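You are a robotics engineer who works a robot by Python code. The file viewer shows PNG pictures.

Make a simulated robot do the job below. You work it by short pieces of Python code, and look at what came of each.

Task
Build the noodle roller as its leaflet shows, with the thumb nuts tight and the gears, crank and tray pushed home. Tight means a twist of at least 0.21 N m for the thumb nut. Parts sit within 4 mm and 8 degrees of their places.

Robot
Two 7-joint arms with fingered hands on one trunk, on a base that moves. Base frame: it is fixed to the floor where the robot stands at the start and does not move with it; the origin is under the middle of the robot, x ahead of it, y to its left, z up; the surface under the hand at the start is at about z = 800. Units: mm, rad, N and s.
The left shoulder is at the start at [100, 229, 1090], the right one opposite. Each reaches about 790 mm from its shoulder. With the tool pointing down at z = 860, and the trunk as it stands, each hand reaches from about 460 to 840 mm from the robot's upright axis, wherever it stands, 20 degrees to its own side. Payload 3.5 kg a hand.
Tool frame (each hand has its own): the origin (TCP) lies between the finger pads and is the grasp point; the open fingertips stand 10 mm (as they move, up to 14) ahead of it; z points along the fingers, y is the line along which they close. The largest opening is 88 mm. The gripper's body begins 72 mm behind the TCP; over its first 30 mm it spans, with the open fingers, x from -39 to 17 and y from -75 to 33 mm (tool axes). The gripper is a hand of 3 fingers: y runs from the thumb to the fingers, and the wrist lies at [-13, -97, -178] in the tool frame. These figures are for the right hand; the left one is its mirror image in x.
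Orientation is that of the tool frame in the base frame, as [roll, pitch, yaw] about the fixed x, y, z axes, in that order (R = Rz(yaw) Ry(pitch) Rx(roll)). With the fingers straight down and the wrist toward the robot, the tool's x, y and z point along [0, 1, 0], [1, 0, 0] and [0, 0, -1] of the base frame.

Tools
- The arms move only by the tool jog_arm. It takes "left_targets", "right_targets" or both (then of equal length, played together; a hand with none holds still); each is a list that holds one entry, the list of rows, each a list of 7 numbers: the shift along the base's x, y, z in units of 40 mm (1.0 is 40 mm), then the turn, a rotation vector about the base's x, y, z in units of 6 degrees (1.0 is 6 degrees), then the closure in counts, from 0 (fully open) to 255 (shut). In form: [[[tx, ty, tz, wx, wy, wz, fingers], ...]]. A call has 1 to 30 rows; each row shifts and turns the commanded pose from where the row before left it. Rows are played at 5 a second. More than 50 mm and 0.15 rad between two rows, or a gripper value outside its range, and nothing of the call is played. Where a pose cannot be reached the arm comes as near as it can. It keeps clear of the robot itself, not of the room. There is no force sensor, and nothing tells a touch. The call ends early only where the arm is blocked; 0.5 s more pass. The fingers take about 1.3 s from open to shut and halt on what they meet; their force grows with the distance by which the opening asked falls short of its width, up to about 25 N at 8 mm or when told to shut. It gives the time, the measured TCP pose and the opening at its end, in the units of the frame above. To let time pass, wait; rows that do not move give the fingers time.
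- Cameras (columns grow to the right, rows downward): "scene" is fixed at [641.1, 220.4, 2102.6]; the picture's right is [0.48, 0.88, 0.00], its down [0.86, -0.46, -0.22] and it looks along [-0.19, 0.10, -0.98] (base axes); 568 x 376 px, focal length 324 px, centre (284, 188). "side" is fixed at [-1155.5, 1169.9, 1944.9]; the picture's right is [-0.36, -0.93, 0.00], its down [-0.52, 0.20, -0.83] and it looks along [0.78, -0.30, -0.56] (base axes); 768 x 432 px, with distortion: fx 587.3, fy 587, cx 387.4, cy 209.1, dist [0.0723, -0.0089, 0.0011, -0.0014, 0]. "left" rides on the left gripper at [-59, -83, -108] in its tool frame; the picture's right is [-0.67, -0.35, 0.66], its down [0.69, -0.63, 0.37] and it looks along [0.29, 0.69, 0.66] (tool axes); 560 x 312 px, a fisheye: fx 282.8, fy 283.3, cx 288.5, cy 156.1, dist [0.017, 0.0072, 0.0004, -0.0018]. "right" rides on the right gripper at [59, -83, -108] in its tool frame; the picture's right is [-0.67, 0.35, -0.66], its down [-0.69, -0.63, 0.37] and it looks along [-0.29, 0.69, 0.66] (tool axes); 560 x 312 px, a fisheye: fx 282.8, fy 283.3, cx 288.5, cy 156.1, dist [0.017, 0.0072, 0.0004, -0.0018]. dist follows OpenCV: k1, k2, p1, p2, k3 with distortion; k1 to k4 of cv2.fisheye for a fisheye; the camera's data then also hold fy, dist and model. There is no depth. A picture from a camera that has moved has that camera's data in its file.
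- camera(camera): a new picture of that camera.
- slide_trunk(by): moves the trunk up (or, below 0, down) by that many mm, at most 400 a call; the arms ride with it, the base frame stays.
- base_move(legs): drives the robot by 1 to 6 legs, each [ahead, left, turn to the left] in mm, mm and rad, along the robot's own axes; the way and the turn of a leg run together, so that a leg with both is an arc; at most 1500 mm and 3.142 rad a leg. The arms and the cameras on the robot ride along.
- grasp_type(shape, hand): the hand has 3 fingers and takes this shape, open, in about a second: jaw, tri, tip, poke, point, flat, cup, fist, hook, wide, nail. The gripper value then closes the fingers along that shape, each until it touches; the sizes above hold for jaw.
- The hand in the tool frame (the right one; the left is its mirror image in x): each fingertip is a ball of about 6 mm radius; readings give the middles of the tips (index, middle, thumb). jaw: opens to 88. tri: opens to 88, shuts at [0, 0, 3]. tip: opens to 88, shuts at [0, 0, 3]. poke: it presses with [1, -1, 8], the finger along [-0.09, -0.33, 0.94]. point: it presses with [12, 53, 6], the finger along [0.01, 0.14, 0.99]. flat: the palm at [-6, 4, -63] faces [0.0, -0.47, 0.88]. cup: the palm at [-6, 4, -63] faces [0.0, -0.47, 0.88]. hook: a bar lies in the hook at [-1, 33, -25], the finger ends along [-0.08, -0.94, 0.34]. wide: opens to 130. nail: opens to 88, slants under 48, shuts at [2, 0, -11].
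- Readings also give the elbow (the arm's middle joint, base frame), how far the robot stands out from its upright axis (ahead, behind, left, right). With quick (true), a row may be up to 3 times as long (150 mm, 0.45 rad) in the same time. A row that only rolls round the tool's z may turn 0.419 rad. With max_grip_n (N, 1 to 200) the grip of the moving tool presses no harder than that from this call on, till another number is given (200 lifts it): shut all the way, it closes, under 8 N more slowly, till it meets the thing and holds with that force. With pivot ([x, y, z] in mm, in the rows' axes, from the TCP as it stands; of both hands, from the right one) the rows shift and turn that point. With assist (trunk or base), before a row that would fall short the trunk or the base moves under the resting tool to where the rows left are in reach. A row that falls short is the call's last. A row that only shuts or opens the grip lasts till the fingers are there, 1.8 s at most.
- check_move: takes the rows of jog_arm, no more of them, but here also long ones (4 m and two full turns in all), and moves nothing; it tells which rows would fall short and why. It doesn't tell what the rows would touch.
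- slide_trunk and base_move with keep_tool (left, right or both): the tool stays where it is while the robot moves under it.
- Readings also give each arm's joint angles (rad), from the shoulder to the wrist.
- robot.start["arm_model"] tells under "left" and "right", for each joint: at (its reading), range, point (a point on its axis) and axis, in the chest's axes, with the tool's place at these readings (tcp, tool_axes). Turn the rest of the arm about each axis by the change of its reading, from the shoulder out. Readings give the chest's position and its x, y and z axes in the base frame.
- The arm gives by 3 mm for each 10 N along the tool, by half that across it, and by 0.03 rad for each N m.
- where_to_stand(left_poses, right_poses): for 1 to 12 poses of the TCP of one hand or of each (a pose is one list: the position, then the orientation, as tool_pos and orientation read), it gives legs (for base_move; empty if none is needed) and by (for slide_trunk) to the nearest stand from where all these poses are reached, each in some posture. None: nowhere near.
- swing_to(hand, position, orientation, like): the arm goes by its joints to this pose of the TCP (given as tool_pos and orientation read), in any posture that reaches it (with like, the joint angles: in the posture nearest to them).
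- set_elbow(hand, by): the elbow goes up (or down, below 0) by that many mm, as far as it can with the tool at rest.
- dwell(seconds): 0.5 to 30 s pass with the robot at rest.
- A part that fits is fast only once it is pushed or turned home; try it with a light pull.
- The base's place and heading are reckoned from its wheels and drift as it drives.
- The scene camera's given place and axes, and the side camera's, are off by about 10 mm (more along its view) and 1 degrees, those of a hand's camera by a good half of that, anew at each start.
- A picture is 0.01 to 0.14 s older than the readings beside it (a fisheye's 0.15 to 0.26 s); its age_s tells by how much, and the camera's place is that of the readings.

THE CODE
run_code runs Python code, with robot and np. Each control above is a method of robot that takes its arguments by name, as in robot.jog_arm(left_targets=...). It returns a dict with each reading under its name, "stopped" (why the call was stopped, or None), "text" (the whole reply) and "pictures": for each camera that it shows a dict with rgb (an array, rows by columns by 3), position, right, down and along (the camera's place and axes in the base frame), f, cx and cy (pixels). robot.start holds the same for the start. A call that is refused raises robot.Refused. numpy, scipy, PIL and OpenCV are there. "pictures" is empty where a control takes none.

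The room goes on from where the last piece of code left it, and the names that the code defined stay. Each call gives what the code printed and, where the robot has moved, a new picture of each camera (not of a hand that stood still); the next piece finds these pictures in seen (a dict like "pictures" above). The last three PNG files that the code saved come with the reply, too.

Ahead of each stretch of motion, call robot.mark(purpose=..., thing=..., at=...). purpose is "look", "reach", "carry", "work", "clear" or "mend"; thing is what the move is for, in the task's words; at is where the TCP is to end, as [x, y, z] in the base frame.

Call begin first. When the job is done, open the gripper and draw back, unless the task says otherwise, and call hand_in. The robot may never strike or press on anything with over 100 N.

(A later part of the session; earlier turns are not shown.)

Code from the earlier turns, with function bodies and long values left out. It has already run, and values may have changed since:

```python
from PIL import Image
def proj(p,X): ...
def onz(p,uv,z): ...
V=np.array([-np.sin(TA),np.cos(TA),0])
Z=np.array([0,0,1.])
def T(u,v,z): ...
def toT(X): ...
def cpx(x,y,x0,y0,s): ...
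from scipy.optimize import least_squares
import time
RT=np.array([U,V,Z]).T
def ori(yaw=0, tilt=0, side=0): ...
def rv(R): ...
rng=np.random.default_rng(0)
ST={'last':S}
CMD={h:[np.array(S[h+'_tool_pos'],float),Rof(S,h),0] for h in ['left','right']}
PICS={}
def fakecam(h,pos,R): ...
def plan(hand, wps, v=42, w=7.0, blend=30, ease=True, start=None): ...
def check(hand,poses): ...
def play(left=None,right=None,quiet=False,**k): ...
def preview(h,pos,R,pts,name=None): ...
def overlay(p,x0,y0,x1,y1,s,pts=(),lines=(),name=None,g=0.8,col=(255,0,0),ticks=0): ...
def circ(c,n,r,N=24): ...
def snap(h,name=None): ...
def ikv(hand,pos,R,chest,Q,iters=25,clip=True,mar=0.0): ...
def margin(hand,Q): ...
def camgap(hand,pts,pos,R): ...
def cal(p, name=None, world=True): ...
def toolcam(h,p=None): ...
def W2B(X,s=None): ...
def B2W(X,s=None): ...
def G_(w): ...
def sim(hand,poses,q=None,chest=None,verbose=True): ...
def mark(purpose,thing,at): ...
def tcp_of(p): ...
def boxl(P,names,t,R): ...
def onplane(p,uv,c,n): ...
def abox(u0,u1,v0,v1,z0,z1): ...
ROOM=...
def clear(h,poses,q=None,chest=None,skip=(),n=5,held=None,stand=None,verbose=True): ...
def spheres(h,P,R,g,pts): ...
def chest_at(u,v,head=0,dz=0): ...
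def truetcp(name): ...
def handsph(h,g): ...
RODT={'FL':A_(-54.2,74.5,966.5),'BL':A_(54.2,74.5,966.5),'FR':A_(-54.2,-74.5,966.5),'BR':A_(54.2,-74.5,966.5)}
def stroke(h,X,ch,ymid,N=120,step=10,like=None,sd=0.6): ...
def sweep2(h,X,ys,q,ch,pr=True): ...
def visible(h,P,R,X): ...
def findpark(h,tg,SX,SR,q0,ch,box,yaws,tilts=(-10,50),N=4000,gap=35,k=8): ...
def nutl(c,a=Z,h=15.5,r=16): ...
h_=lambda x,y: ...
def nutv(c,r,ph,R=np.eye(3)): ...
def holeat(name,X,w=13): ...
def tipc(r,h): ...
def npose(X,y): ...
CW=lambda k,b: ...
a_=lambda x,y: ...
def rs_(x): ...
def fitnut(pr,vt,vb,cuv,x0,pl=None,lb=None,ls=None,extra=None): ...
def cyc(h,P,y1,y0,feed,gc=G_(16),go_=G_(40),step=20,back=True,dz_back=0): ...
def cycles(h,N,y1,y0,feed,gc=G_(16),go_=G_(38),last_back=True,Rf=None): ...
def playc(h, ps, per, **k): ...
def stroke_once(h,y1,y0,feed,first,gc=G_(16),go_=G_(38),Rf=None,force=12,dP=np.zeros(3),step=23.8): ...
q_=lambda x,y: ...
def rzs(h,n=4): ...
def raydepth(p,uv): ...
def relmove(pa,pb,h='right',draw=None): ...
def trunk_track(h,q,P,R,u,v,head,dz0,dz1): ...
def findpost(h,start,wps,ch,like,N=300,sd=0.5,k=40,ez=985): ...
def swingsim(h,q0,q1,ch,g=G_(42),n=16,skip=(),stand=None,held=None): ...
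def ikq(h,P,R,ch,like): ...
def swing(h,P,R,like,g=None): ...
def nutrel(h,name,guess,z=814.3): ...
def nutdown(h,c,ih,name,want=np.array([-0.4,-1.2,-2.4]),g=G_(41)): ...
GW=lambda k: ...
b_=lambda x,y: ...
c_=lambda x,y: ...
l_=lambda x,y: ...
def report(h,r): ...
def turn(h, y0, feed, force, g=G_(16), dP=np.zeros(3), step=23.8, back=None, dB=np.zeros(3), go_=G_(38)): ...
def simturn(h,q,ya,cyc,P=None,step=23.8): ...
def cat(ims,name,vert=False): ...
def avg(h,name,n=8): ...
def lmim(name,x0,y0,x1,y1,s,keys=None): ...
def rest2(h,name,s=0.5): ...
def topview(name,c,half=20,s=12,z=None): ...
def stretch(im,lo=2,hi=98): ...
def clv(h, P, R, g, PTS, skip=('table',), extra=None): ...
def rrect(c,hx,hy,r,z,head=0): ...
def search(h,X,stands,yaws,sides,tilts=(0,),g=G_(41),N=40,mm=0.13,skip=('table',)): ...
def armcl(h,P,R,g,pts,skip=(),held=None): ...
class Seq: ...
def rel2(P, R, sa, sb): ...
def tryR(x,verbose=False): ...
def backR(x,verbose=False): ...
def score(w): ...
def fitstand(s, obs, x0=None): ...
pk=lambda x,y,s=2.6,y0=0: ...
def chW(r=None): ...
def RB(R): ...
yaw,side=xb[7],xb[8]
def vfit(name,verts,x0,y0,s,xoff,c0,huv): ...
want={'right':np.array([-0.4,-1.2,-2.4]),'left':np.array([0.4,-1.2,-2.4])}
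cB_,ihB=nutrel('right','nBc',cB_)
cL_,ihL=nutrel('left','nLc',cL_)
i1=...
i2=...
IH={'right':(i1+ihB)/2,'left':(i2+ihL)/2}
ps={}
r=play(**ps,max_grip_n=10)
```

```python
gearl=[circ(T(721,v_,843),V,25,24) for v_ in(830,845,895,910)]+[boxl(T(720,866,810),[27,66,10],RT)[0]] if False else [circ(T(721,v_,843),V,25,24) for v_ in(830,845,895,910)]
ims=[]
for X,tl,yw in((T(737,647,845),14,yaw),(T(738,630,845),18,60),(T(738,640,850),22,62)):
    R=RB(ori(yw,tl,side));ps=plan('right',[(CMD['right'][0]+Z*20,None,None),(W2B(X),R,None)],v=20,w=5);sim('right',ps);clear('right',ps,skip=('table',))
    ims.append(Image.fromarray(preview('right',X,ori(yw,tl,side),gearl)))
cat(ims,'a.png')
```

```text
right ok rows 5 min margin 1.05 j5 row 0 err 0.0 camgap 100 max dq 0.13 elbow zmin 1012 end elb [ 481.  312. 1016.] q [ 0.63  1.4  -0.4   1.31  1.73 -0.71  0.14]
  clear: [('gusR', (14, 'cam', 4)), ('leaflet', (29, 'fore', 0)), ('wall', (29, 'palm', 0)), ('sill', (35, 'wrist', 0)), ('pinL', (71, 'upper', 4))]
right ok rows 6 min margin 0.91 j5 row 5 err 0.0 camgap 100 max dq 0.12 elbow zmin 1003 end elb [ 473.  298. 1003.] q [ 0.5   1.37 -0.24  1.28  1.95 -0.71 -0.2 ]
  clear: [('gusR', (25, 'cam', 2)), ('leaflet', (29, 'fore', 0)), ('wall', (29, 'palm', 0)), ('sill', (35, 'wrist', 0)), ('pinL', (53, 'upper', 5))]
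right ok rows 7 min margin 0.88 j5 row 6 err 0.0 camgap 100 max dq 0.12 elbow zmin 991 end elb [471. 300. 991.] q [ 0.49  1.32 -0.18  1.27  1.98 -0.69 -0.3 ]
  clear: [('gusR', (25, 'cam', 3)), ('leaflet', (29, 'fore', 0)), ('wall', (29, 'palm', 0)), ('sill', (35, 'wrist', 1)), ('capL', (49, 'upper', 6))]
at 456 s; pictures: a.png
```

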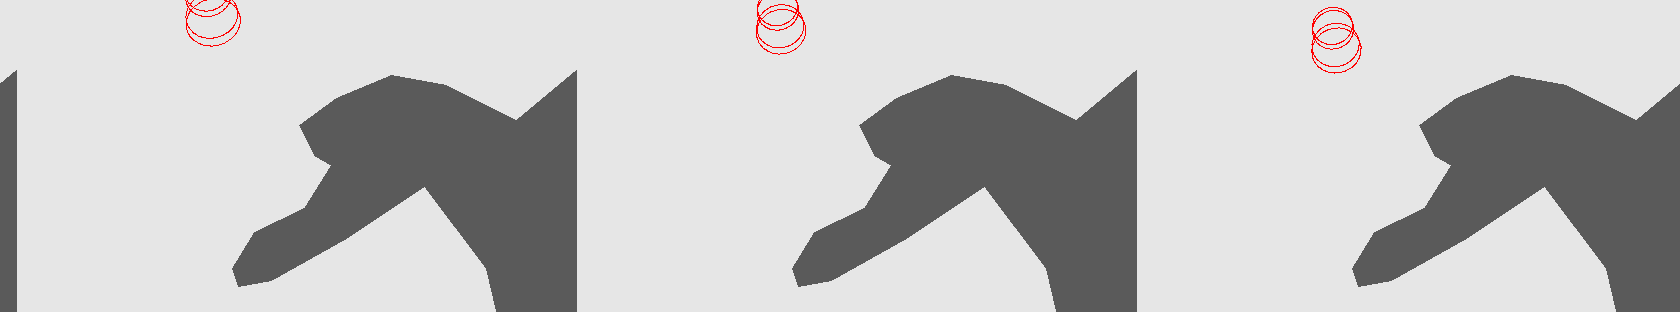

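```python
X=T(738,640,850);R=RB(ori(62,22,side))
mark('carry','thumb nut',W2B(X))
pR=plan('right',[(CMD['right'][0]+Z*20,None,None),(W2B(X),R,None)],v=16,w=5)
pL=plan('left',[(CMD['left'][0]+Z*50,None,None)],v=10)
print(check('right',pR)[:30])
r=play(left=pL,right=pR)
r=rest2('right','nBd');snap('left','nLd');avg('right','nBd',8)
for h in IH: print(h,r[h+'_fingertips'],tipc(r,h))
stretch(overlay(cal('nBd'),160,0,280,110,10,ticks=10),0.5,99.5).save('a.png')
```

```text
every row is in reach
right fi
t 457.7 stopped None base [-207.2, 425.1, 1.242] chest [-188.1, 469.7, 1072.1]
left T [366.3 906.7 862.9] err [ 0.3  0.5 -0.7] rot err [0.07 0.26 0.19] w 20.4 elb [ -4. 907. 952.] q [ 1.34  0.27 -0.72  1.4   1.13 -1.7   1.09]
right T [739.8 629.6 849.4] err [ 0.8 -0.  -0.6] rot err [ 0.2  -0.06  0.13] w 23.3 elb [463. 291. 993.] q [ 0.48  1.33 -0.19  1.27  2.   -0.68 -0.31]
right settled [739.7 639.8 850.4] err [ 1.7 -0.2  0.4] [ 0.13 -0.09  0.11]
right [[5.5, 18.5, 2.3], [-9.5, 17.0, 3.0], [1.5, -18.7, 3.4]] (array([-0.3,  0.3]), 19.1)
left [[-6.3, 15.2, 3.4], [10.0, 16.6, 3.1], [-0.3, -20.5, 3.0]] (array([ 3.3, -1.5]), 19.3)
at 458 s; pictures: scene, right, left, side, a.png
```

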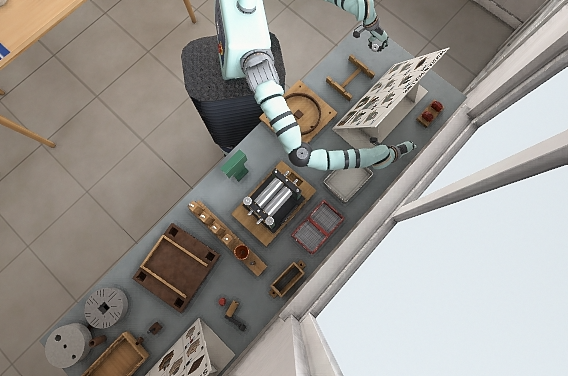

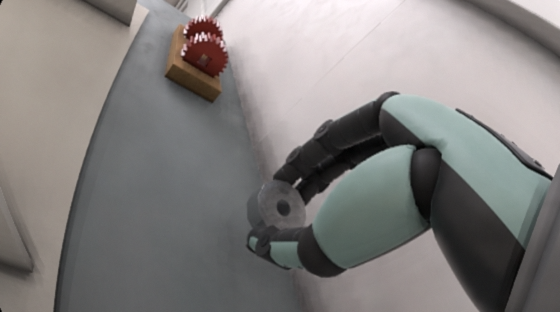

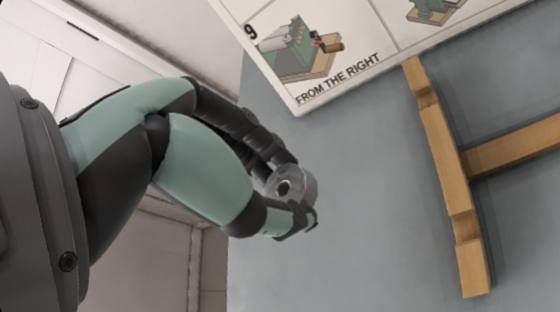

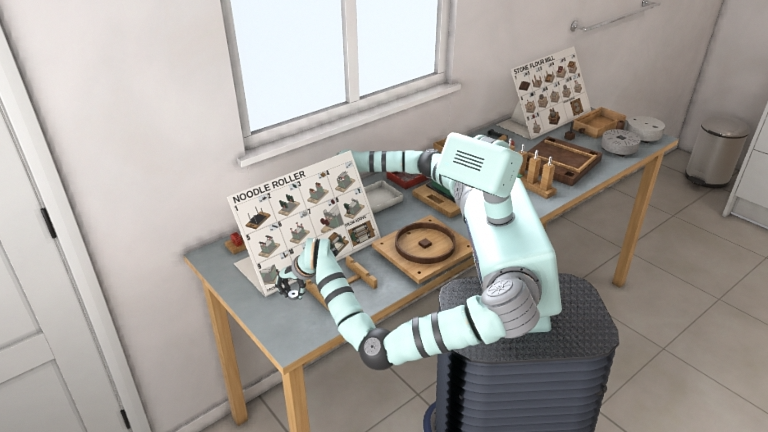

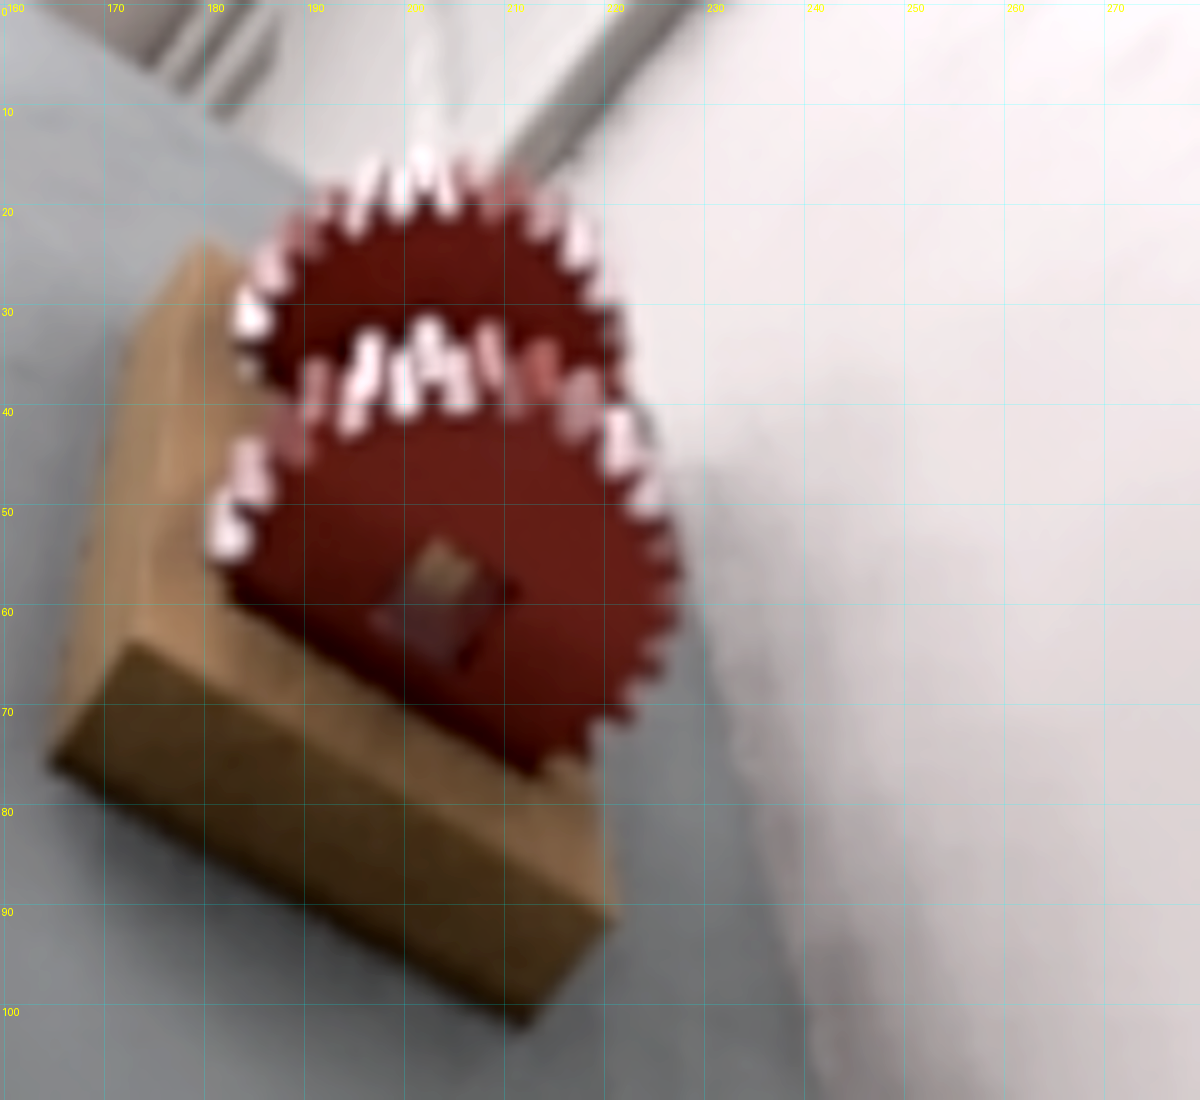

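```python
p=cal('nBd')
a_=onz(p,np.array([[164.3,76],[212,102.7]]),800);print(toT(a_).round(1))
for uv,X in(([173,63.3],a_[0]),([221,91.7],a_[1])): print(toT(onplane(p,np.array(uv),X,V)).round(1))
p2=cal('nBb');a2=onz(p2,np.array([[180.3,26],[237.5,46.5]]),800);print(toT(a2).round(1))
p3=cal('nBc')
zt=821
print('slot edge',toT(onz(p,np.array([[182,59.5],[213,77.5]]),zt)).round(1),'far corner',toT(onz(p,np.array([180,23.5]),zt)).round(1))
cat([stretch(overlay(cal('nBb'),170,0,270,60,10,ticks=10,g=0.6),0.5,99.5),stretch(overlay(cal('nBd'),170,20,240,85,10,ticks=10,g=0.45),0.5,90)],'a.png')
overlay(cal('sd5'),215,222,255,262,20,name='b.png')
```

```text
[[694.  806.9 800. ]
 [750.1 805.7 800. ]]
[694.  806.9 815.5]
[750.  805.7 815.4]
[[693.4 807.5 800. ]
 [749.4 807.  800. ]]
slot edge [[700.2 812.2 821. ]
 [736.7 813.1 821. ]] far corner [693.1 909.5 821. ]
at 458 s; pictures: a.png, b.png
```

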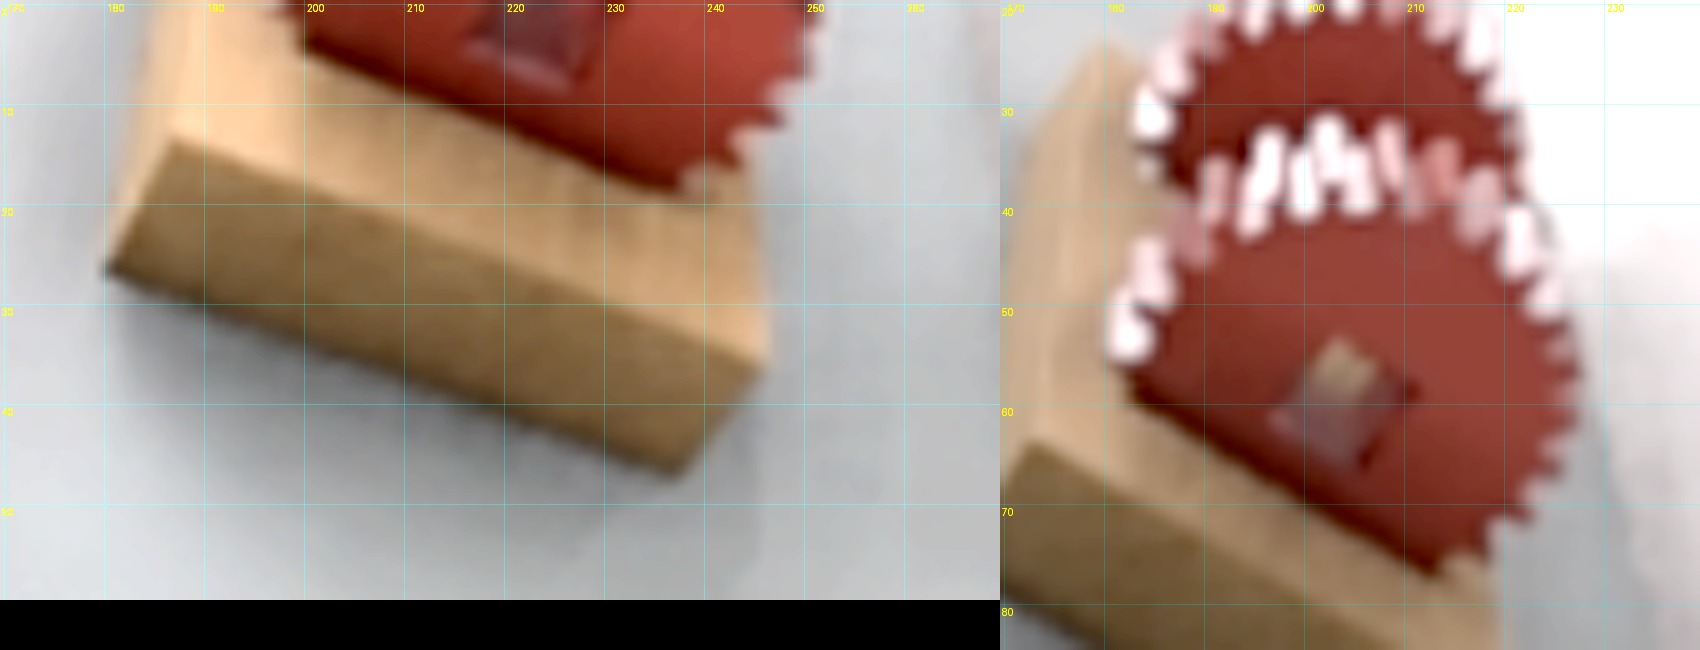

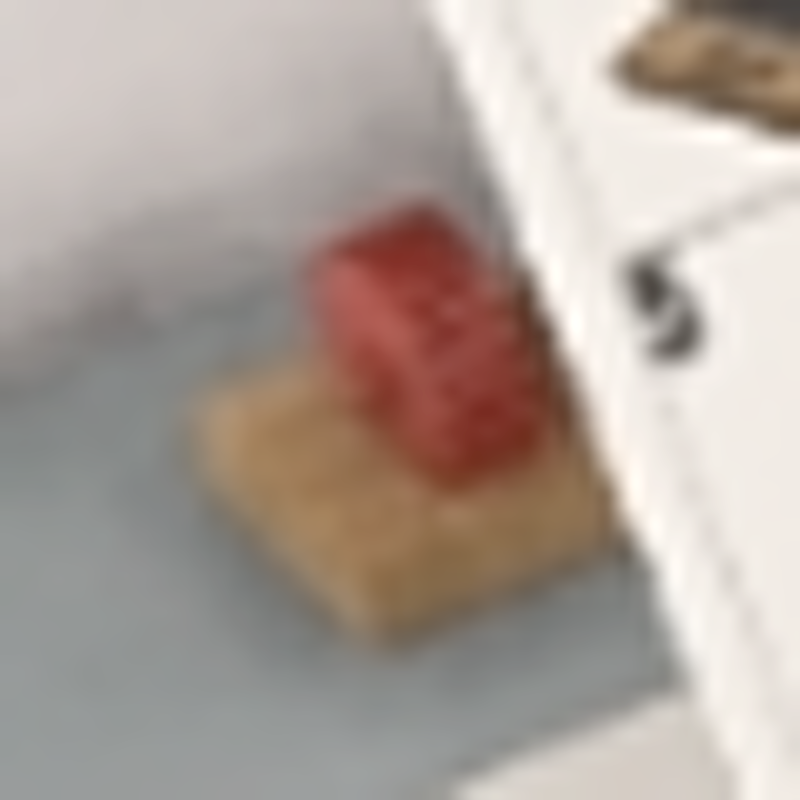

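```python
ROOM['gstand']=abox(694,750,806,924,800,816);ROOM['gears']=abox(697,747,822,905,816,852)
def cycles(h,X,ch,q,y1,y0,n=5,sub=3):
    # q is the posture at yaw y1 ; returns worst margin, camgap, elbow zmin, clearance
    Q=np.array(q,float)[None];M=9;CG=999;EZ=9999;ys=np.linspace(y1,y0,int(abs(y1-y0)/8)+1);PT=[]
    for k in range(n):
        for y in np.r_[ys,ys[::-1]]:
            Q,e,pts=ikv(h,X,ori(y),ch,Q,4,False)
            if e[0]>1: return -1,0,0,Q[0]
            M=min(M,margin(h,Q)[0][0]);CG=min(CG,float(camgap(h,pts,X,ori(y))[0]));EZ=min(EZ,pts[0,3,2])
    return round(M,2),round(CG),round(EZ),Q[0].round(2)
t0=time.time()
for v_ in(130,200,280,350):
  for dz in(120,250):
    ch=chest_at(-38,v_,0,dz);s=f'{v_} {dz}: '
    for h,ym,like in(('left',-50,[0.6,0.4,-0.5,1.5,1.3,-1.0,-0.5]),('right',50,[1.0,0.7,-1.3,1.6,1.3,-0.8,0.4])):
        for rod in('FL','BL'):
            X=RODT[rod]*[1,1,0]+Z*960;o=stroke(h,X,ch,ym,N=40,like=like)
            o=[a for a in o if a[3][4]>0 and a[3][5]<0]
            s+=f' {h[0]}{rod} '+(str(tuple(int(x) for x in o[0][:3])) if o else '-')
    print(s)
print(time.time()-t0)
```

```text
130 120:  lFL (180, 20, -160) lBL (200, 80, -120) rFL (190, 160, -30) rBL (150, 100, -50)
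130 250:  lFL (230, 80, -150) lBL (140, 60, -80) rFL (170, 110, -60) rBL (60, 50, -10)
200 120:  lFL (180, 10, -170) lBL (190, 80, -110) rFL (180, 160, -20) rBL (180, 110, -70)
200 250:  lFL (190, 60, -130) lBL (110, 40, -70) rFL (200, 130, -70) rBL (110, 70, -40)
280 120:  lFL (180, 20, -160) lBL (140, 50, -90) rFL (180, 160, -20) rBL (180, 120, -60)
280 250:  lFL (160, 50, -110) lBL (50, 0, -50) rFL (230, 150, -80) rBL (140, 80, -60)
350 120:  lFL (160, 30, -130) lBL (100, 20, -80) rFL (180, 150, -30) rBL (180, 120, -60)
350 250:  lFL (100, 10, -90) lBL - rFL (370, 280, -90) rBL (150, 80, -70)
3.1961967945098877
at 458 s; pictures: none, as the robot has not moved
```

```python
def cyc2(h,X,ch,like,y1,y0,n=6,N=24,sd=0.5):
    ym=(y1+y0)/2;Q=np.array(like)+rng.normal(0,sd,(N,7));Q,e,pts=ikv(h,X,ori(ym),ch,Q,25);ok=(e<0.5)&(Q[:,4]>0)&(Q[:,5]<0)&(margin(h,Q)[0]>0.15);Q=Q[ok]
    if not len(Q): return None
    Q0=Q.copy();M=np.full(len(Q),9.);CG=M*100;EZ=M*1000;E=M*0;DQ=M*0
    seq=np.r_[np.linspace(ym,y0,int(abs(ym-y0)/8)+1)];ys=np.linspace(y0,y1,int(abs(y1-y0)/8)+1)
    for k in range(n): seq=np.r_[seq,ys,ys[::-1]]
    for y in seq:
        R=ori(y);Q2,e,pts=ikv(h,X,R,ch,Q,3,False);DQ=np.maximum(DQ,np.abs(Q2-Q).max(1));Q=Q2;E=np.maximum(E,e);M=np.minimum(M,margin(h,Q)[0]);CG=np.minimum(CG,camgap(h,pts,X,R));EZ=np.minimum(EZ,pts[:,3,2])
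    sc=np.minimum.reduce([M,(CG-50)/50,(EZ-980)/100,1-E,0.6-DQ]);i=sc.argmax()
    return round(sc[i],2),int((sc>0.1).sum()),len(sc),round(M[i],2),round(CG[i]),round(EZ[i]),round(DQ[i],2),Q0[i].round(2),Q[i].round(2)
t0=time.time();LK={'left':[0.6,0.4,-0.5,1.5,1.3,-1.0,-0.5],'right':[1.0,0.7,-1.3,1.6,1.3,-0.8,0.4]}
for v_,dz in((200,170),(260,170),(200,120),(260,120)):
    ch=chest_at(-38,v_,0,dz)
    for h,rod,rs in(('left','FL',[(40,-140),(20,-160)]),('right','BL',[(120,-60),(105,-55)]),('left','BL',[(70,-100)]),('right','FL',[(150,-40)])):
        for y1,y0 in rs: print(v_,dz,h,rod,y1,y0,cyc2(h,RODT[rod]*[1,1,0]+Z*960,ch,LK[h],y1,y0,n=4,N=16))
print(time.time()-t0)
```

```text
200 170 left FL 40 -140 (np.float64(-0.02), 0, 15, np.float64(-0.02), 54, 995, np.float64(0.23), array([ 0.7 ,  0.23, -0.5 ,  1.76,  1.13, -1.76,  0.53]), array([ 1.29,  0.33, -1.01,  0.97,  2.43, -1.94, -1.  ]))
200 170 left FL 20 -160 (np.float64(0.21), 7, 15, np.float64(0.22), 60, 1011, np.float64(0.25), array([ 0.85,  0.4 , -0.65,  1.65,  1.46, -1.56,  0.19]), array([ 1.41,  0.22, -1.16,  0.73,  2.64, -2.17, -1.26]))
200 170 right BL 120 -60 (np.float64(-37.27), 0, 14, np.float64(-0.98), 71, 1041, np.float64(0.5), array([ 1.04,  0.33, -0.75,  1.32,  1.05, -1.4 ,  0.8 ]), array([ 1.69, -0.39, -0.91, -0.25,  1.02, -1.59,  2.16]))
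200 170 right BL 105 -55 (np.float64(-4.96), 0, 16, np.float64(-0.99), 74, 1061, np.float64(0.33), array([ 1.05,  0.33, -0.78,  1.33,  1.01, -1.43,  0.93]), array([ 1.2 , -0.24, -0.26,  0.74,  0.36, -2.18,  2.29]))
200 170 left BL 70 -100 (np.float64(0.02), 0, 10, np.float64(0.02), 70, 1036, np.float64(0.42), array([ 0.84, -0.11, -0.2 ,  1.33,  0.5 , -1.69,  0.74]), array([ 1.32,  0.05, -0.11,  0.42,  1.52, -1.8 , -0.89]))
200 170 right FL 150 -40 (np.float64(-0.03), 0, 16, np.float64(-0.03), 76, 1150, np.float64(0.55), array([ 1.26,  0.71, -1.3 ,  1.76,  1.32, -0.99,  0.71]), array([ 1.79,  0.31, -1.83,  1.56,  1.78, -1.76,  2.95]))
260 170 left FL 40 -140 (np.float64(0.02), 0, 11, np.float64(0.02), 61, 1019, np.float64(0.24), array([ 0.82,  0.17, -0.64,  1.64,  1.07, -1.66,  0.63]), array([ 1.38,  0.14, -1.05,  0.73,  2.43, -1.89, -1.06]))
260 170 left FL 20 -160 (np.float64(-3.94), 0, 14, np.float64(-1.33), 53, 999, np.float64(0.38), array([ 0.99,  0.33, -0.81,  1.54,  1.4 , -1.42,  0.26]), array([ 1.44, -0.14, -0.41,  0.31,  1.99, -2.4 , -1.24]))
260 170 right BL 120 -60 (np.float64(-27.16), 0, 14, np.float64(-0.28), 72, 1077, np.float64(0.54), array([ 0.98,  0.48, -0.73,  1.43,  1.13, -1.38,  0.74]), array([ 1.14,  0.01, -0.57,  0.97,  0.89, -2.42,  2.58]))
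260 170 right BL 105 -55 (np.float64(0.29), 8, 16, np.float64(0.29), 72, 1060, np.float64(0.26), array([ 0.93,  0.4 , -0.62,  1.44,  1.03, -1.5 ,  0.81]), array([ 1.35,  0.26, -1.16,  1.05,  1.42, -2.2 ,  2.71]))
260 170 left BL 70 -100 (np.float64(-55.88), 0, 13, np.float64(-0.82), 77, 1105, np.float64(0.59), array([ 1.16,  0.17, -0.87,  1.17,  0.91, -1.48,  1.22]), array([ 1.48, -0.  , -0.68,  0.19,  1.98, -1.52, -1.01]))
260 170 right FL 150 -40 (np.float64(-0.0), 0, 16, np.float64(-0.0), 78, 1158, np.float64(0.52), array([ 1.23,  0.89, -1.32,  1.84,  1.37, -0.9 ,  0.59]), array([ 1.7 ,  0.51, -1.78,  1.74,  1.68, -1.83,  2.96]))
200 120 left FL 40 -140 (np.float64(-0.11), 0, 14, np.float64(-0.11), 68, 1118, np.float64(0.27), array([ 1.25,  0.73, -1.09,  1.9 ,  1.36, -1.29,  0.92]), array([ 1.47,  0.48, -1.18,  1.16,  2.61, -1.82, -0.95]))
200 120 left FL 20 -160 (np.float64(0.16), 3, 14, np.float64(0.16), 58, 1057, np.float64(0.26), array([ 1.06,  0.58, -0.78,  1.78,  1.59, -1.49,  0.37]), array([ 1.46,  0.32, -1.05,  0.96,  2.7 , -2.27, -1.01]))
200 120 right BL 120 -60 (np.float64(-6.99), 0, 16, np.float64(-1.13), 64, 1033, np.float64(0.36), array([ 1.08,  0.31, -0.6 ,  1.46,  1.1 , -1.66,  0.87]), array([ 1.91, -0.48, -0.97, -0.5 ,  1.19, -1.57,  2.01]))
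200 120 right BL 105 -55 (np.float64(0.19), 15, 16, np.float64(0.19), 77, 1137, np.float64(0.3), array([ 1.47,  0.6 , -1.28,  1.48,  1.31, -1.23,  1.22]), array([ 1.96,  0.16, -1.97,  0.97,  2.13, -1.71,  2.67]))
200 120 left BL 70 -100 (np.float64(0.08), 0, 11, np.float64(0.08), 62, 1010, np.float64(0.2), array([ 1.  ,  0.12, -0.43,  1.47,  0.85, -1.88,  1.07]), array([ 1.35,  0.3 , -0.66,  0.79,  2.04, -1.75, -0.62]))
200 120 right FL 150 -40 (np.float64(-0.05), 0, 16, np.float64(-0.05), 73, 1153, np.float64(0.43), array([ 1.5 ,  0.81, -1.39,  1.88,  1.41, -0.97,  0.83]), array([ 2.1 ,  0.34, -1.96,  1.67,  1.94, -1.6 ,  2.92]))
260 120 left FL 40 -140 (np.float64(-0.0), 0, 11, np.float64(-0.0), 73, 1140, np.float64(0.38), array([ 1.47,  0.61, -1.3 ,  1.77,  1.33, -1.16,  1.04]), array([ 1.61,  0.32, -1.37,  0.97,  2.73, -1.7 , -1.06]))
260 120 left FL 20 -160 (np.float64(0.16), 3, 14, np.float64(0.19), 58, 1048, np.float64(0.26), array([ 1.1 ,  0.39, -0.78,  1.66,  1.5 , -1.54,  0.42]), array([ 1.55,  0.11, -1.05,  0.68,  2.67, -2.26, -1.08]))
260 120 right BL 120 -60 (np.float64(0.08), 0, 16, np.float64(0.08), 71, 1140, np.float64(0.34), array([ 1.42,  0.78, -1.26,  1.58,  1.37, -1.12,  1.  ]), array([ 1.99,  0.31, -2.06,  1.16,  2.14, -1.64,  2.73]))
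260 120 right BL 105 -55 (np.float64(0.18), 7, 15, np.float64(0.18), 78, 1149, np.float64(0.34), array([ 1.51,  0.79, -1.39,  1.59,  1.34, -1.09,  1.17]), array([ 2.03,  0.32, -2.12,  1.21,  2.1 , -1.54,  2.65]))
260 120 left BL 70 -100 (np.float64(-25.84), 0, 11, np.float64(-0.98), 80, 1121, np.float64(0.85), array([ 1.46,  0.37, -1.17,  1.33,  1.22, -1.46,  1.46]), array([ 1.51,  0.16, -0.83,  0.54,  2.13, -1.61, -0.73]))
260 120 right FL 150 -40 (np.float64(-0.04), 0, 16, np.float64(-0.04), 74, 1161, np.float64(0.4), array([ 1.45,  1.  , -1.39,  1.96,  1.46, -0.9 ,  0.69]), array([ 2.  ,  0.55, -1.91,  1.85,  1.82, -1.7 ,  2.96]))
21.804633617401123
at 458 s; pictures: none, as the robot has not moved
```

```python
t0=time.time()
for v_,dz in((210,150),(240,150),(240,200),(210,200)):
    ch=chest_at(-25,v_,0,dz)
    for h,rod,rs in(('left','FL',[(30,-140),(25,-155),(15,-150)]),('right','BL',[(115,-55),(105,-60),(110,-45)])):
        for y1,y0 in rs:
            o=cyc2(h,RODT[rod]*[1,1,0]+Z*960,ch,LK[h],y1,y0,n=6,N=20);print(v_,dz,h,rod,y1,y0,[float(x) for x in o[:7]],o[7],o[8])
print(time.time()-t0)
```

```text
210 150 left FL 30 -140 [0.05, 0.0, 18.0, 0.05, 72.0, 1122.0, 0.38] [ 1.15  0.66 -1.08  1.84  1.32 -1.25  0.77] [ 1.5   0.45 -1.4   1.12  2.67 -1.63 -1.12]
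210 150 left FL 25 -155 [0.16, 2.0, 20.0, 0.16, 65.0, 1061.0, 0.29] [ 1.01  0.57 -0.88  1.78  1.44 -1.38  0.46] [ 1.48  0.34 -1.29  0.97  2.7  -1.95 -1.19]
210 150 left FL 15 -150 [0.19, 6.0, 18.0, 0.19, 60.0, 1022.0, 0.29] [ 0.93  0.49 -0.75  1.76  1.46 -1.51  0.38] [ 1.46  0.37 -1.29  1.02  2.67 -1.87 -1.14]
210 150 right BL 115 -55 [0.17, 10.0, 20.0, 0.17, 73.0, 1081.0, 0.33] [ 1.1   0.45 -0.84  1.47  1.14 -1.44  0.93] [ 1.82  0.18 -1.88  1.01  1.99 -1.75  2.73]
210 150 right BL 105 -60 [0.1, 0.0, 18.0, 0.1, 76.0, 1104.0, 0.35] [ 1.17  0.49 -0.97  1.49  1.13 -1.44  1.17] [ 1.85  0.13 -1.95  0.93  2.1  -1.75  2.76]
210 150 right BL 110 -45 [0.29, 13.0, 20.0, 0.29, 69.0, 1049.0, 0.29] [ 1.    0.35 -0.65  1.46  1.09 -1.54  0.79] [ 1.65  0.27 -1.57  1.14  1.69 -1.9   2.67]
240 150 left FL 30 -140 [0.04, 0.0, 18.0, 0.04, 67.0, 1073.0, 0.29] [ 1.07  0.5  -0.95  1.78  1.28 -1.41  0.76] [ 1.46  0.35 -1.27  1.03  2.59 -1.71 -1.04]
240 150 left FL 25 -155 [0.13, 6.0, 18.0, 0.13, 66.0, 1074.0, 0.33] [ 1.06  0.5  -0.92  1.73  1.41 -1.37  0.5 ] [ 1.52  0.24 -1.33  0.85  2.73 -1.94 -1.21]
240 150 left FL 15 -150 [0.2, 11.0, 18.0, 0.2, 60.0, 1016.0, 0.3] [ 0.95  0.39 -0.75  1.71  1.41 -1.55  0.41] [ 1.49  0.27 -1.28  0.91  2.66 -1.88 -1.14]
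240 150 right BL 115 -55 [0.14, 9.0, 20.0, 0.14, 73.0, 1132.0, 0.43] [ 1.22  0.64 -1.07  1.53  1.24 -1.24  0.98] [ 1.97  0.2  -2.17  1.13  2.13 -1.48  2.65]
240 150 right BL 105 -60 [0.06, 0.0, 18.0, 0.06, 79.0, 1149.0, 0.49] [ 1.3   0.66 -1.19  1.55  1.2  -1.25  1.22] [ 2.01  0.13 -2.27  1.06  2.28 -1.46  2.65]
240 150 right BL 110 -45 [0.29, 8.0, 18.0, 0.31, 70.0, 1066.0, 0.31] [ 1.04  0.51 -0.77  1.52  1.18 -1.44  0.82] [ 1.72  0.37 -1.72  1.25  1.74 -1.77  2.66]
240 200 left FL 30 -140 [0.12, 1.0, 16.0, 0.12, 66.0, 1031.0, 0.35] [ 0.73  0.22 -0.66  1.63  1.1  -1.55  0.45] [ 1.37  0.21 -1.32  0.78  2.58 -1.71 -1.21]
240 200 left FL 25 -155 [0.14, 5.0, 18.0, 0.14, 64.0, 1028.0, 0.35] [ 0.74  0.21 -0.62  1.58  1.22 -1.56  0.23] [ 1.42  0.05 -1.31  0.49  2.68 -2.   -1.39]
240 200 left FL 15 -150 [0.22, 7.0, 19.0, 0.22, 64.0, 1028.0, 0.34] [ 0.75  0.21 -0.62  1.56  1.26 -1.57  0.18] [ 1.4   0.11 -1.31  0.61  2.64 -1.9  -1.32]
240 200 right BL 115 -55 [-26.5, 0.0, 17.0, -1.04, 64.0, 1048.0, 0.55] [ 0.91  0.38 -0.72  1.37  1.02 -1.35  0.71] [ 1.02 -0.49  0.39  0.91 -0.52 -1.84  1.82]
240 200 right BL 105 -60 [0.22, 5.0, 18.0, 0.22, 80.0, 1090.0, 0.38] [ 0.91  0.37 -0.75  1.39  0.95 -1.4   0.9 ] [ 1.56  0.14 -1.73  0.85  1.79 -1.81  2.73]
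240 200 right BL 110 -45 [-8.13, 0.0, 20.0, -1.05, 82.0, 1200.0, 0.57] [ 1.72  0.54 -2.08  1.37  1.29 -0.4   1.17] [ 1.71  0.21 -2.01  1.06  1.79 -1.46  2.54]
210 200 left FL 30 -140 [0.2, 9.0, 15.0, 0.2, 64.0, 1025.0, 0.35] [ 0.7   0.3  -0.65  1.69  1.15 -1.55  0.43] [ 1.36  0.32 -1.35  0.9   2.59 -1.68 -1.22]
210 200 left FL 25 -155 [0.17, 6.0, 18.0, 0.17, 63.0, 1023.0, 0.36] [ 0.73  0.31 -0.62  1.63  1.28 -1.55  0.22] [ 1.4   0.19 -1.36  0.7   2.69 -1.94 -1.37]
210 200 left FL 15 -150 [0.24, 11.0, 20.0, 0.24, 62.0, 1020.0, 0.33] [ 0.71  0.28 -0.58  1.62  1.31 -1.59  0.16] [ 1.37  0.23 -1.31  0.77  2.63 -1.88 -1.3 ]
210 200 right BL 115 -55 [-31.72, 0.0, 18.0, -0.98, 74.0, 1088.0, 0.5] [ 1.07  0.43 -0.98  1.32  1.08 -1.2   0.86] [ 1.11 -0.2  -0.4   0.75  0.45 -2.13  2.33]
210 200 right BL 105 -60 [-6.1, 0.0, 20.0, -0.98, 80.0, 1105.0, 0.36] [ 1.18  0.47 -1.18  1.34  1.07 -1.17  1.14] [ 1.19 -0.18 -0.5   0.65  0.61 -2.15  2.47]
210 200 right BL 110 -45 [-25.5, 0.0, 18.0, -0.98, 69.0, 1055.0, 0.78] [ 0.91  0.27 -0.66  1.3   0.98 -1.37  0.64] [ 1.67 -0.52 -0.97 -0.54  0.98 -1.16  1.71]
39.12712287902832
at 458 s; pictures: none, as the robot has not moved
```

```python
for n in('n2e','n2f','n2g','n2h','n1h','n1i','n1j'):
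    P_,R_=tcp_of(PICS[n]);print(n,toT(P_).round(1),np.degrees(rv(R_@ori(0).T)).round(1))
cat([overlay(cal(n),200,100,380,300,3) for n in('n2e','n2f','n2g')],'a.png')
```

```text
n2e [437.7  53.9 994.3] [  0.3   0.  135. ]
n2f [437.2  49.5 981.7] [  0.1  -0.1 134.8]
n2g [437.1  50.9 966.6] [  0.3  -0.1 134.8]
n2h [438.3  49.6 964.4] [  0.1   0.1 -65. ]
n1h [547.2  53.6 993.6] [ 0.2 -0.3 99.8]
n1i [547.8  49.2 980.1] [ 1.8  1.9 99.8]
n1j [548.6  51.1 974.3] [ 1.8  2.  99.8]
at 458 s; pictures: a.png
```

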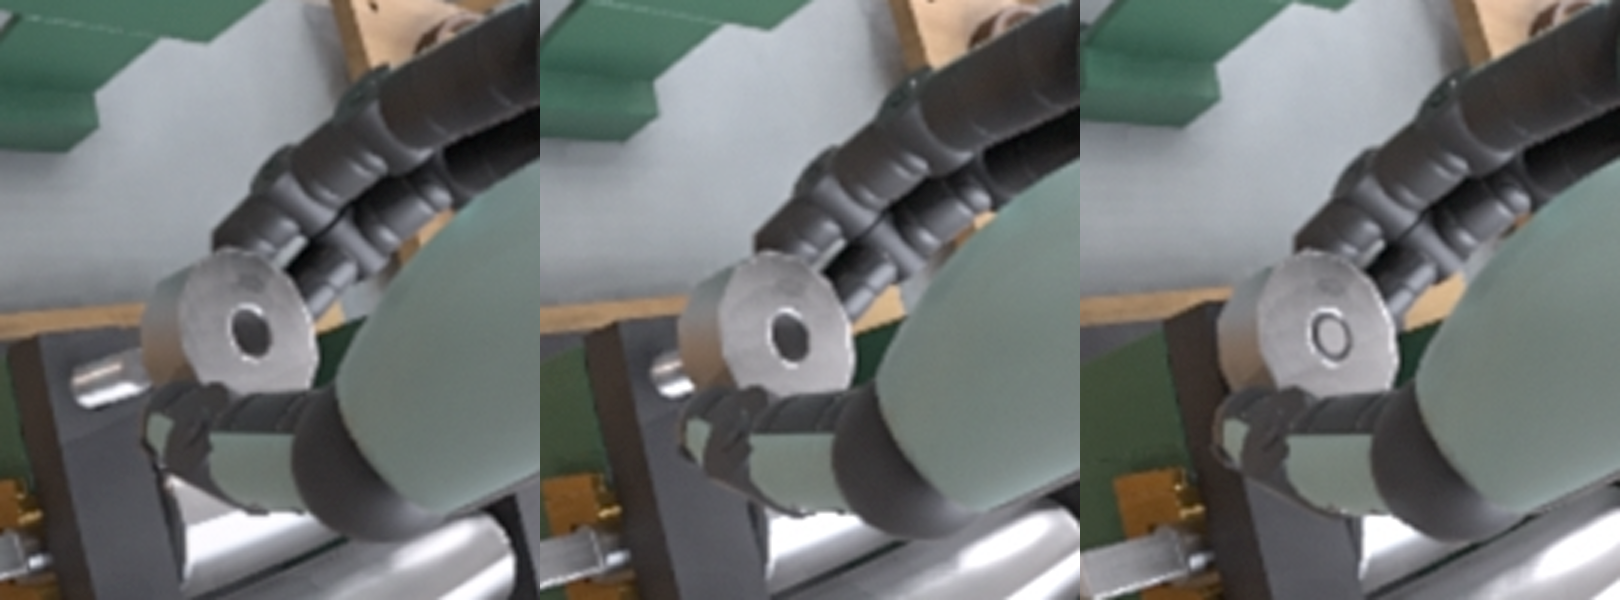

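```python
r=ST['last'];s4=(-58.5,466.8,53.4,0);s5=(-25,210,0,150);XBL=RODT['BL']*[1,1,0]+Z*960;XFL=RODT['FL']*[1,1,0]+Z*960
def cycsim(h,q,ya,cyc,X,ch):
    Q=np.array(q,float)[None];M=9;CG=999;PT=[];E=0
    for back,y0 in cyc:
        for y in np.r_[np.linspace(ya,back,int(abs(ya-back)/8)+1),np.linspace(back,y0,int(abs(y0-back)/8)+1)]:
            Q,e,pts=ikv(h,X,ori(y),ch,Q,4,False);M=min(M,margin(h,Q)[0][0]);CG=min(CG,float(camgap(h,pts,X,ori(y))[0]));PT.append((y,pts[0]));E=max(E,e[0])
        ya=y0
    return round(M,2),round(CG),round(E,1),Q[0].round(2),PT
def tryBack(x,verbose=False):
    cu,cv,cz,cy,ct_,order=x
    a=Seq('right',r['right_joint angles'],s4,g=G_(20))
    a.jog([(T(720,520,885),ori(60,20,4),None),(T(640,400,960),ori((60+cy)/2,(20+ct_)/2),None),(T(cu,cv,cz),ori(cy,ct_),None)],verbose=verbose)
    if order<0.5: a.move(s4[:3]+(150,),True,n=5,verbose=verbose).move((-62,330,26,150),True,n=6,verbose=verbose).move(s5,True,n=6,verbose=verbose)
    else: a.move(s4[:3]+(150,),False,n=5,verbose=verbose).move((-62,330,26,150),True,n=6,verbose=verbose).move(s5,True,n=6,verbose=verbose)
    a.jog([(XBL+Z*50,ori(105),None),(XBL+Z*33,ori(115),None)],verbose=verbose,skip=('rod5474',))
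    return a
res_=[];t0=time.time()
while time.time()-t0<60:
    x=[rng.uniform(480,600),rng.uniform(180,340),rng.uniform(1000,1050),rng.uniform(20,110),rng.uniform(0,25),0]
    a=tryBack(x);w=a.worst()
    if score(w)>0:
        c=cycsim('right',a.q,115,[(115,-55)]*4,XBL,chest_at(*s5));res_.append((round(min(score(w),c[0]*120,c[1]-30,40-c[2]*10),1),w[0],w[3],np.round(x),a.q.round(2),c[:4]))
res_.sort(key=lambda a:-a[0]);print(len(res_))
for o in res_[:8]: print(o)
```

```text
32
(18.0, 0.15, (18, 'rod-5474', 'upper'), array([ 557.,  237., 1011.,   63.,   16.,    0.]), array([ 1.44,  0.22, -0.69,  0.52,  2.21, -1.94, -0.88]), (np.float64(0.17), 72, np.float64(0.1), array([ 1.6 ,  0.2 , -1.47,  1.01,  1.73, -2.08,  2.82])))
(18, 0.17, (18, 'rod-5474', 'upper'), array([ 538.,  339., 1026.,   75.,   17.,    0.]), array([ 1.45,  0.22, -0.73,  0.52,  2.25, -1.93, -0.89]), (np.float64(0.17), 73, np.float64(0.1), array([ 1.64,  0.2 , -1.54,  1.01,  1.77, -2.03,  2.81])))
(18, 0.16, (18, 'rod-5474', 'upper'), array([ 558.,  291., 1009.,   50.,   24.,    0.]), array([ 1.44,  0.22, -0.71,  0.52,  2.23, -1.94, -0.89]), (np.float64(0.17), 73, np.float64(0.1), array([ 1.62,  0.2 , -1.5 ,  1.01,  1.75, -2.06,  2.81])))
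(16.8, 0.14, (18, 'rod-5474', 'upper'), array([ 576.,  308., 1042.,   66.,   11.,    0.]), array([ 1.45,  0.23, -0.76,  0.52,  2.27, -1.92, -0.9 ]), (np.float64(0.17), 73, np.float64(0.1), array([ 1.67,  0.2 , -1.6 ,  1.01,  1.81, -1.98,  2.8 ])))
(16.8, 0.14, (19, 'rod-5474', 'upper'), array([ 559.,  280., 1048.,   58.,   22.,    0.]), array([ 1.46,  0.23, -0.78,  0.52,  2.28, -1.91, -0.9 ]), (np.float64(0.17), 74, np.float64(0.1), array([ 1.69,  0.2 , -1.63,  1.01,  1.83, -1.95,  2.79])))
(14.4, 0.12, (18, 'rod-5474', 'upper'), array([ 577.,  295., 1017.,   49.,   19.,    0.]), array([ 1.45,  0.23, -0.74,  0.52,  2.25, -1.93, -0.89]), (np.float64(0.17), 73, np.float64(0.1), array([ 1.64,  0.2 , -1.55,  1.01,  1.78, -2.02,  2.8 ])))
(13.2, 0.11, (18, 'rod-5474', 'upper'), array([ 527.,  284., 1034.,   57.,   21.,    0.]), array([ 1.45,  0.23, -0.75,  0.52,  2.26, -1.92, -0.9 ]), (np.float64(0.17), 73, np.float64(0.1), array([ 1.66,  0.2 , -1.57,  1.01,  1.8 , -2.  ,  2.8 ])))
(12.0, 0.1, (19, 'rod-5474', 'upper'), array([ 589.,  204., 1015.,   47.,   15.,    0.]), array([ 1.45,  0.22, -0.72,  0.52,  2.24, -1.93, -0.89]), (np.float64(0.17), 73, np.float64(0.1), array([ 1.63,  0.2 , -1.52,  1.01,  1.76, -2.04,  2.81])))
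at 458 s; pictures: none, as the robot has not moved
```

```python
a=tryBack([545,300,1025,70,17,0],True)
c=cycsim('right',a.q,115,[(115,-55)]*4,XBL,chest_at(*s5));PT=c[4]
o={}
for y,pts in PT:
    for k,v in armcl('right',XBL,ori(y),G_(40),pts).items():
        if k not in o or v[0]<o[k][0]: o[k]=v+(round(y),)
print(sorted(o.items(),key=lambda a:a[1][0])[:8])
SP=[spheres('right',XBL+Z*dz_,ori(y),G_(40),pts+Z*dz_) for y,pts in PT[::3] for dz_ in(0,33)];SX=np.vstack([s[1] for s in SP]);SR=np.concatenate([s[2] for s in SP])
tg=np.array([XBL+Z*dz_+e for dz_ in(-10,35) for e in(V*15,-V*15)])
out=[]
for i in range(2500):
    P=T(rng.uniform(300,480),rng.uniform(220,420),rng.uniform(900,1080));y=rng.uniform(-60,60);tl=rng.uniform(0,45);R=ori(y,tl,0)
    ok,d,uv=visible('left',P,R,tg)
    if not ok: continue
    n,X,r_=handsph('left',G_(40));X=np.vstack([X@R.T+P,P+R@np.array([13,-97,-178])]);r_=np.r_[r_,45]
    g=(np.linalg.norm(X[:,None]-SX[None,::3],axis=2)-r_[:,None]-SR[None,::3]).min()
    if g<40: continue
    cpos=toT(fakecam('left',P,R)['position']-XBL);az=np.degrees(np.arctan2(-cpos[1],-cpos[0]))
    out.append((round(d+abs(az)*2),round(d),round(az),toT(P).round(0),round(y),round(tl),round(g),uv.round(0)))
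out.sort(key=lambda a:a[0])
for o in out[:12]: print(o)
```

```text
right jog n 12 marg (0.16, 5) err 0.0 cg 85 [('rod-5474', (18, 'upper', 2)), ('capL', (32, 'upper', 1)), ('pinL', (32, 'upper', 1))] q [-0.97  0.97  1.51  1.79  2.71 -1.54 -0.35] elb [ 251.   89. 1058.] tcp [ 545.  300. 1025.]
right move n 5 marg (0.23, 1) err 0.0 cg 87 [('guard', (76, 'upper', 0)), ('rod5474', (89, 'thumb', 0)), ('capL', (97, 'thumb', 0))] q [-0.74  0.86  1.03  1.81  2.32 -1.37 -0.53] elb [ 236.   79. 1115.] tcp [ 545.  300. 1025.]
right move n 6 marg (0.52, 1) err 0.0 cg 94 [('rod5474', (89, 'thumb', 0)), ('capL', (97, 'thumb', 0)), ('pinL', (101, 'thumb', 0))] q [ 0.54  1.16 -0.29  1.75  1.86 -1.03 -0.14] elb [ 310.  -44. 1120.] tcp [ 545.  300. 1025.]
right move n 6 marg (0.74, 2) err 0.1 cg 100 [('rod5474', (89, 'thumb', 0)), ('capL', (97, 'thumb', 0)), ('pinL', (101, 'thumb', 0))] q [ 1.2   0.34 -0.75  1.25  1.6  -1.09 -0.09] elb [ 315.  -46. 1111.] tcp [ 545.  300. 1025.]
right jog n 8 marg (0.48, 4) err 0.0 cg 67 [('capL', (38, 'fing', 7)), ('pinL', (43, 'fing', 7)), ('rollR', (51, 'thumb', 7))] q [ 1.45  0.22 -0.72  0.52  2.24 -1.93 -0.89] elb [ 333.   11. 1175.] tcp [547. 202. 993.]
[('capL', (5, 'thumb', 26)), ('rollR2', (10, 'thumb', 34)), ('rollR', (13, 'thumb', 58)), ('rod5474', (14, 'thumb', 50)), ('pinL', (16, 'thumb', 2)), ('frameL', (19, 'thumb', 34)), ('rollF', (36, 'thumb', 18)), ('rollF2', (40, 'thumb', 18))]
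(246, 213, 16, array([451., 245., 918.]), 20, 45, 51, array([327.,  54.]))
(251, 244, -4, array([445., 258., 920.]), -8, 41, 58, array([299.,  83.]))
(254, 212, 21, array([439., 241., 931.]), 27, 40, 48, array([344.,  49.]))
(259, 236, 12, array([433., 238., 922.]), 11, 37, 55, array([307.,  65.]))
(262, 253, -4, array([421., 261., 932.]), -9, 22, 48, array([274.,  64.]))
(263, 259, 2, array([406., 256., 945.]), 3, 22, 44, array([301.,  53.]))
(264, 261, -2, array([417., 253., 926.]), -7, 30, 59, array([282.,  74.]))
(266, 241, 12, array([419., 246., 930.]), 17, 38, 58, array([335.,  54.]))
(269, 261, 4, array([402., 240., 925.]), -2, 18, 50, array([256.,  54.]))
(274, 274, 0, array([403., 265., 917.]), 2, 37, 81, array([313.,  55.]))
(277, 250, -14, array([ 428.,  347., 1009.]), 13, 41, 47, array([485.,  53.]))
(280, 276, 2, array([380., 291., 983.]), 19, 40, 64, array([422.,  57.]))
at 458 s; pictures: none, as the robot has not moved
```

```python
a=Seq('right',r['right_joint angles'],s4,g=G_(20))
wRb=[(T(722,520,885),ori(58,6,4),None),(T(640,400,960),ori(58,8),None),(T(545,290,1020),ori(60,8),None)]
a.jog(wRb).move(s4[:3]+(150,),True,n=5).move((-62,330,26,150),True,n=6).move(s5,True,n=6).jog([(XBL+Z*50,ori(105),None),(XBL+Z*33,ori(115),None)])
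print(cycsim('right',a.q,115,[(115,-55)]*6,XBL,chest_at(*s5))[:4])
ch5=chest_at(*s5);ch4=chest_at(*s4)
def same(P,R,cha,chb): 
    D=chb[1]@cha[1].T;return D@(P-cha[0])+chb[0],D@R
def tryL(P,y,tl,verbose=False):
    P4,R4=same(P,ori(y,tl),ch5,chest_at(*s4[:3],150));P4=P4-Z*150
    b=Seq('left',r['left_joint angles'],s4,g=G_(20)).jog([(P4,R4,None)],verbose=verbose,skip=('table',))
    b.move(s4[:3]+(150,),False,n=2,verbose=verbose);b.P4,b.R4=P4,R4
    return b
out=[];t0=time.time()
while time.time()-t0<60:
    P=T(rng.uniform(360,520),rng.uniform(260,440),rng.uniform(980,1080));y=rng.uniform(-50,40);tl=rng.uniform(0,45);R=ori(y,tl,0)
    ok,d,uv=visible('left',P,R,tg)
    if not ok: continue
    n,X,r_=handsph('left',G_(20));X=np.vstack([X@R.T+P,P+R@np.array([13,-97,-178])]);r_=np.r_[r_,45]
    g=(np.linalg.norm(X[:,None]-SX[None,::3],axis=2)-r_[:,None]-SR[None,::3]).min()
    if g<40: continue
    cpos=toT(fakecam('left',P,R)['position']-XBL);az=np.degrees(np.arctan2(-cpos[1],-cpos[0]))
    if abs(az)>40: continue
    P4,R4=same(P,R,ch5,chest_at(*s4[:3],150))
    b=Seq('left',r['left_joint angles'],s4,g=G_(20)).jog([(P4-Z*100,R4,None)],verbose=False,skip=('table',));b.P,b.R=P4,R4
    b.move(s4[:3]+(150,),True,n=3,verbose=False)
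    m=margin('left',b.q)[0]
    if m>0.3: out.append((round(d+abs(az)*1.5),round(d),round(az),toT(P).round(0),round(y),round(tl),round(g),uv.round(0),round(m,2),b.q.round(2)))
out.sort(key=lambda a:a[0])
for o in out[:8]: print(o)
```

```text
right jog n 12 marg (0.17, 1) err 0.0 cg 89 [('table', (38, 'thumb', 0)), ('sill', (39, 'wrist', 2)), ('rod-5474', (43, 'upper', 0))] q [-0.98  0.97  1.56  1.87  2.51 -1.58 -0.08] elb [ 251.   89. 1062.] tcp [ 545.  290. 1020.]
right move n 5 marg (0.22, 1) err 0.0 cg 90 [('guard', (80, 'upper', 0)), ('rod5474', (80, 'thumb', 0)), ('capL', (89, 'thumb', 0))] q [-0.74  0.86  1.05  1.91  2.08 -1.4  -0.21] elb [ 235.   79. 1115.] tcp [ 545.  290. 1020.]
right move n 6 marg (0.51, 1) err 0.0 cg 96 [('rod5474', (80, 'thumb', 0)), ('capL', (89, 'thumb', 0)), ('pinL', (92, 'thumb', 0))] q [ 0.59  1.18 -0.34  1.81  1.66 -1.18  0.25] elb [ 317.  -40. 1129.] tcp [ 545.  290. 1020.]
right move n 6 marg (0.73, 2) err 0.1 cg 100 [('rod5474', (80, 'thumb', 0)), ('capL', (89, 'thumb', 0)), ('pinL', (92, 'thumb', 0))] q [ 1.23  0.33 -0.77  1.28  1.43 -1.25  0.27] elb [ 318.  -38. 1119.] tcp [ 545.  290. 1020.]
right jog n 9 marg (0.48, 4) err 0.0 cg 65 [('rod5474', (19, 'fing', 8)), ('capL', (38, 'fing', 8)), ('pinL', (43, 'fing', 8))] q [ 1.44  0.21 -0.65  0.51  2.18 -1.96 -0.88] elb [ 332.   13. 1172.] tcp [547. 202. 993.]
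(np.float64(0.17), 71, np.float64(0.1), array([ 1.76,  0.19, -1.76,  1.01,  1.91, -1.85,  2.76]))
(282, 274, 6, array([391., 265., 989.]), 15, 38, 44, array([394.,  85.]), np.float64(0.32), array([ 0.68,  0.34, -1.16,  2.19,  0.3 , -2.55,  2.27]))
(359, 302, -37, array([444., 335., 984.]), -45, 33, 41, array([322., 124.]), np.float64(0.38), array([ 0.36,  0.87, -0.45,  2.14,  1.01, -0.69,  0.28]))
(370, 313, -38, array([439., 351., 997.]), -42, 23, 42, array([320.,  99.]), np.float64(0.32), array([ 0.4 ,  0.82, -0.34,  2.19,  1.15, -1.1 ,  0.43]))
(395, 336, -40, array([ 429.,  361., 1028.]), -46, 15, 40, array([310., 104.]), np.float64(0.32), array([ 0.51,  0.79, -0.24,  2.2 ,  1.44, -1.46,  0.49]))
at 458 s; pictures: none, as the robot has not moved
```

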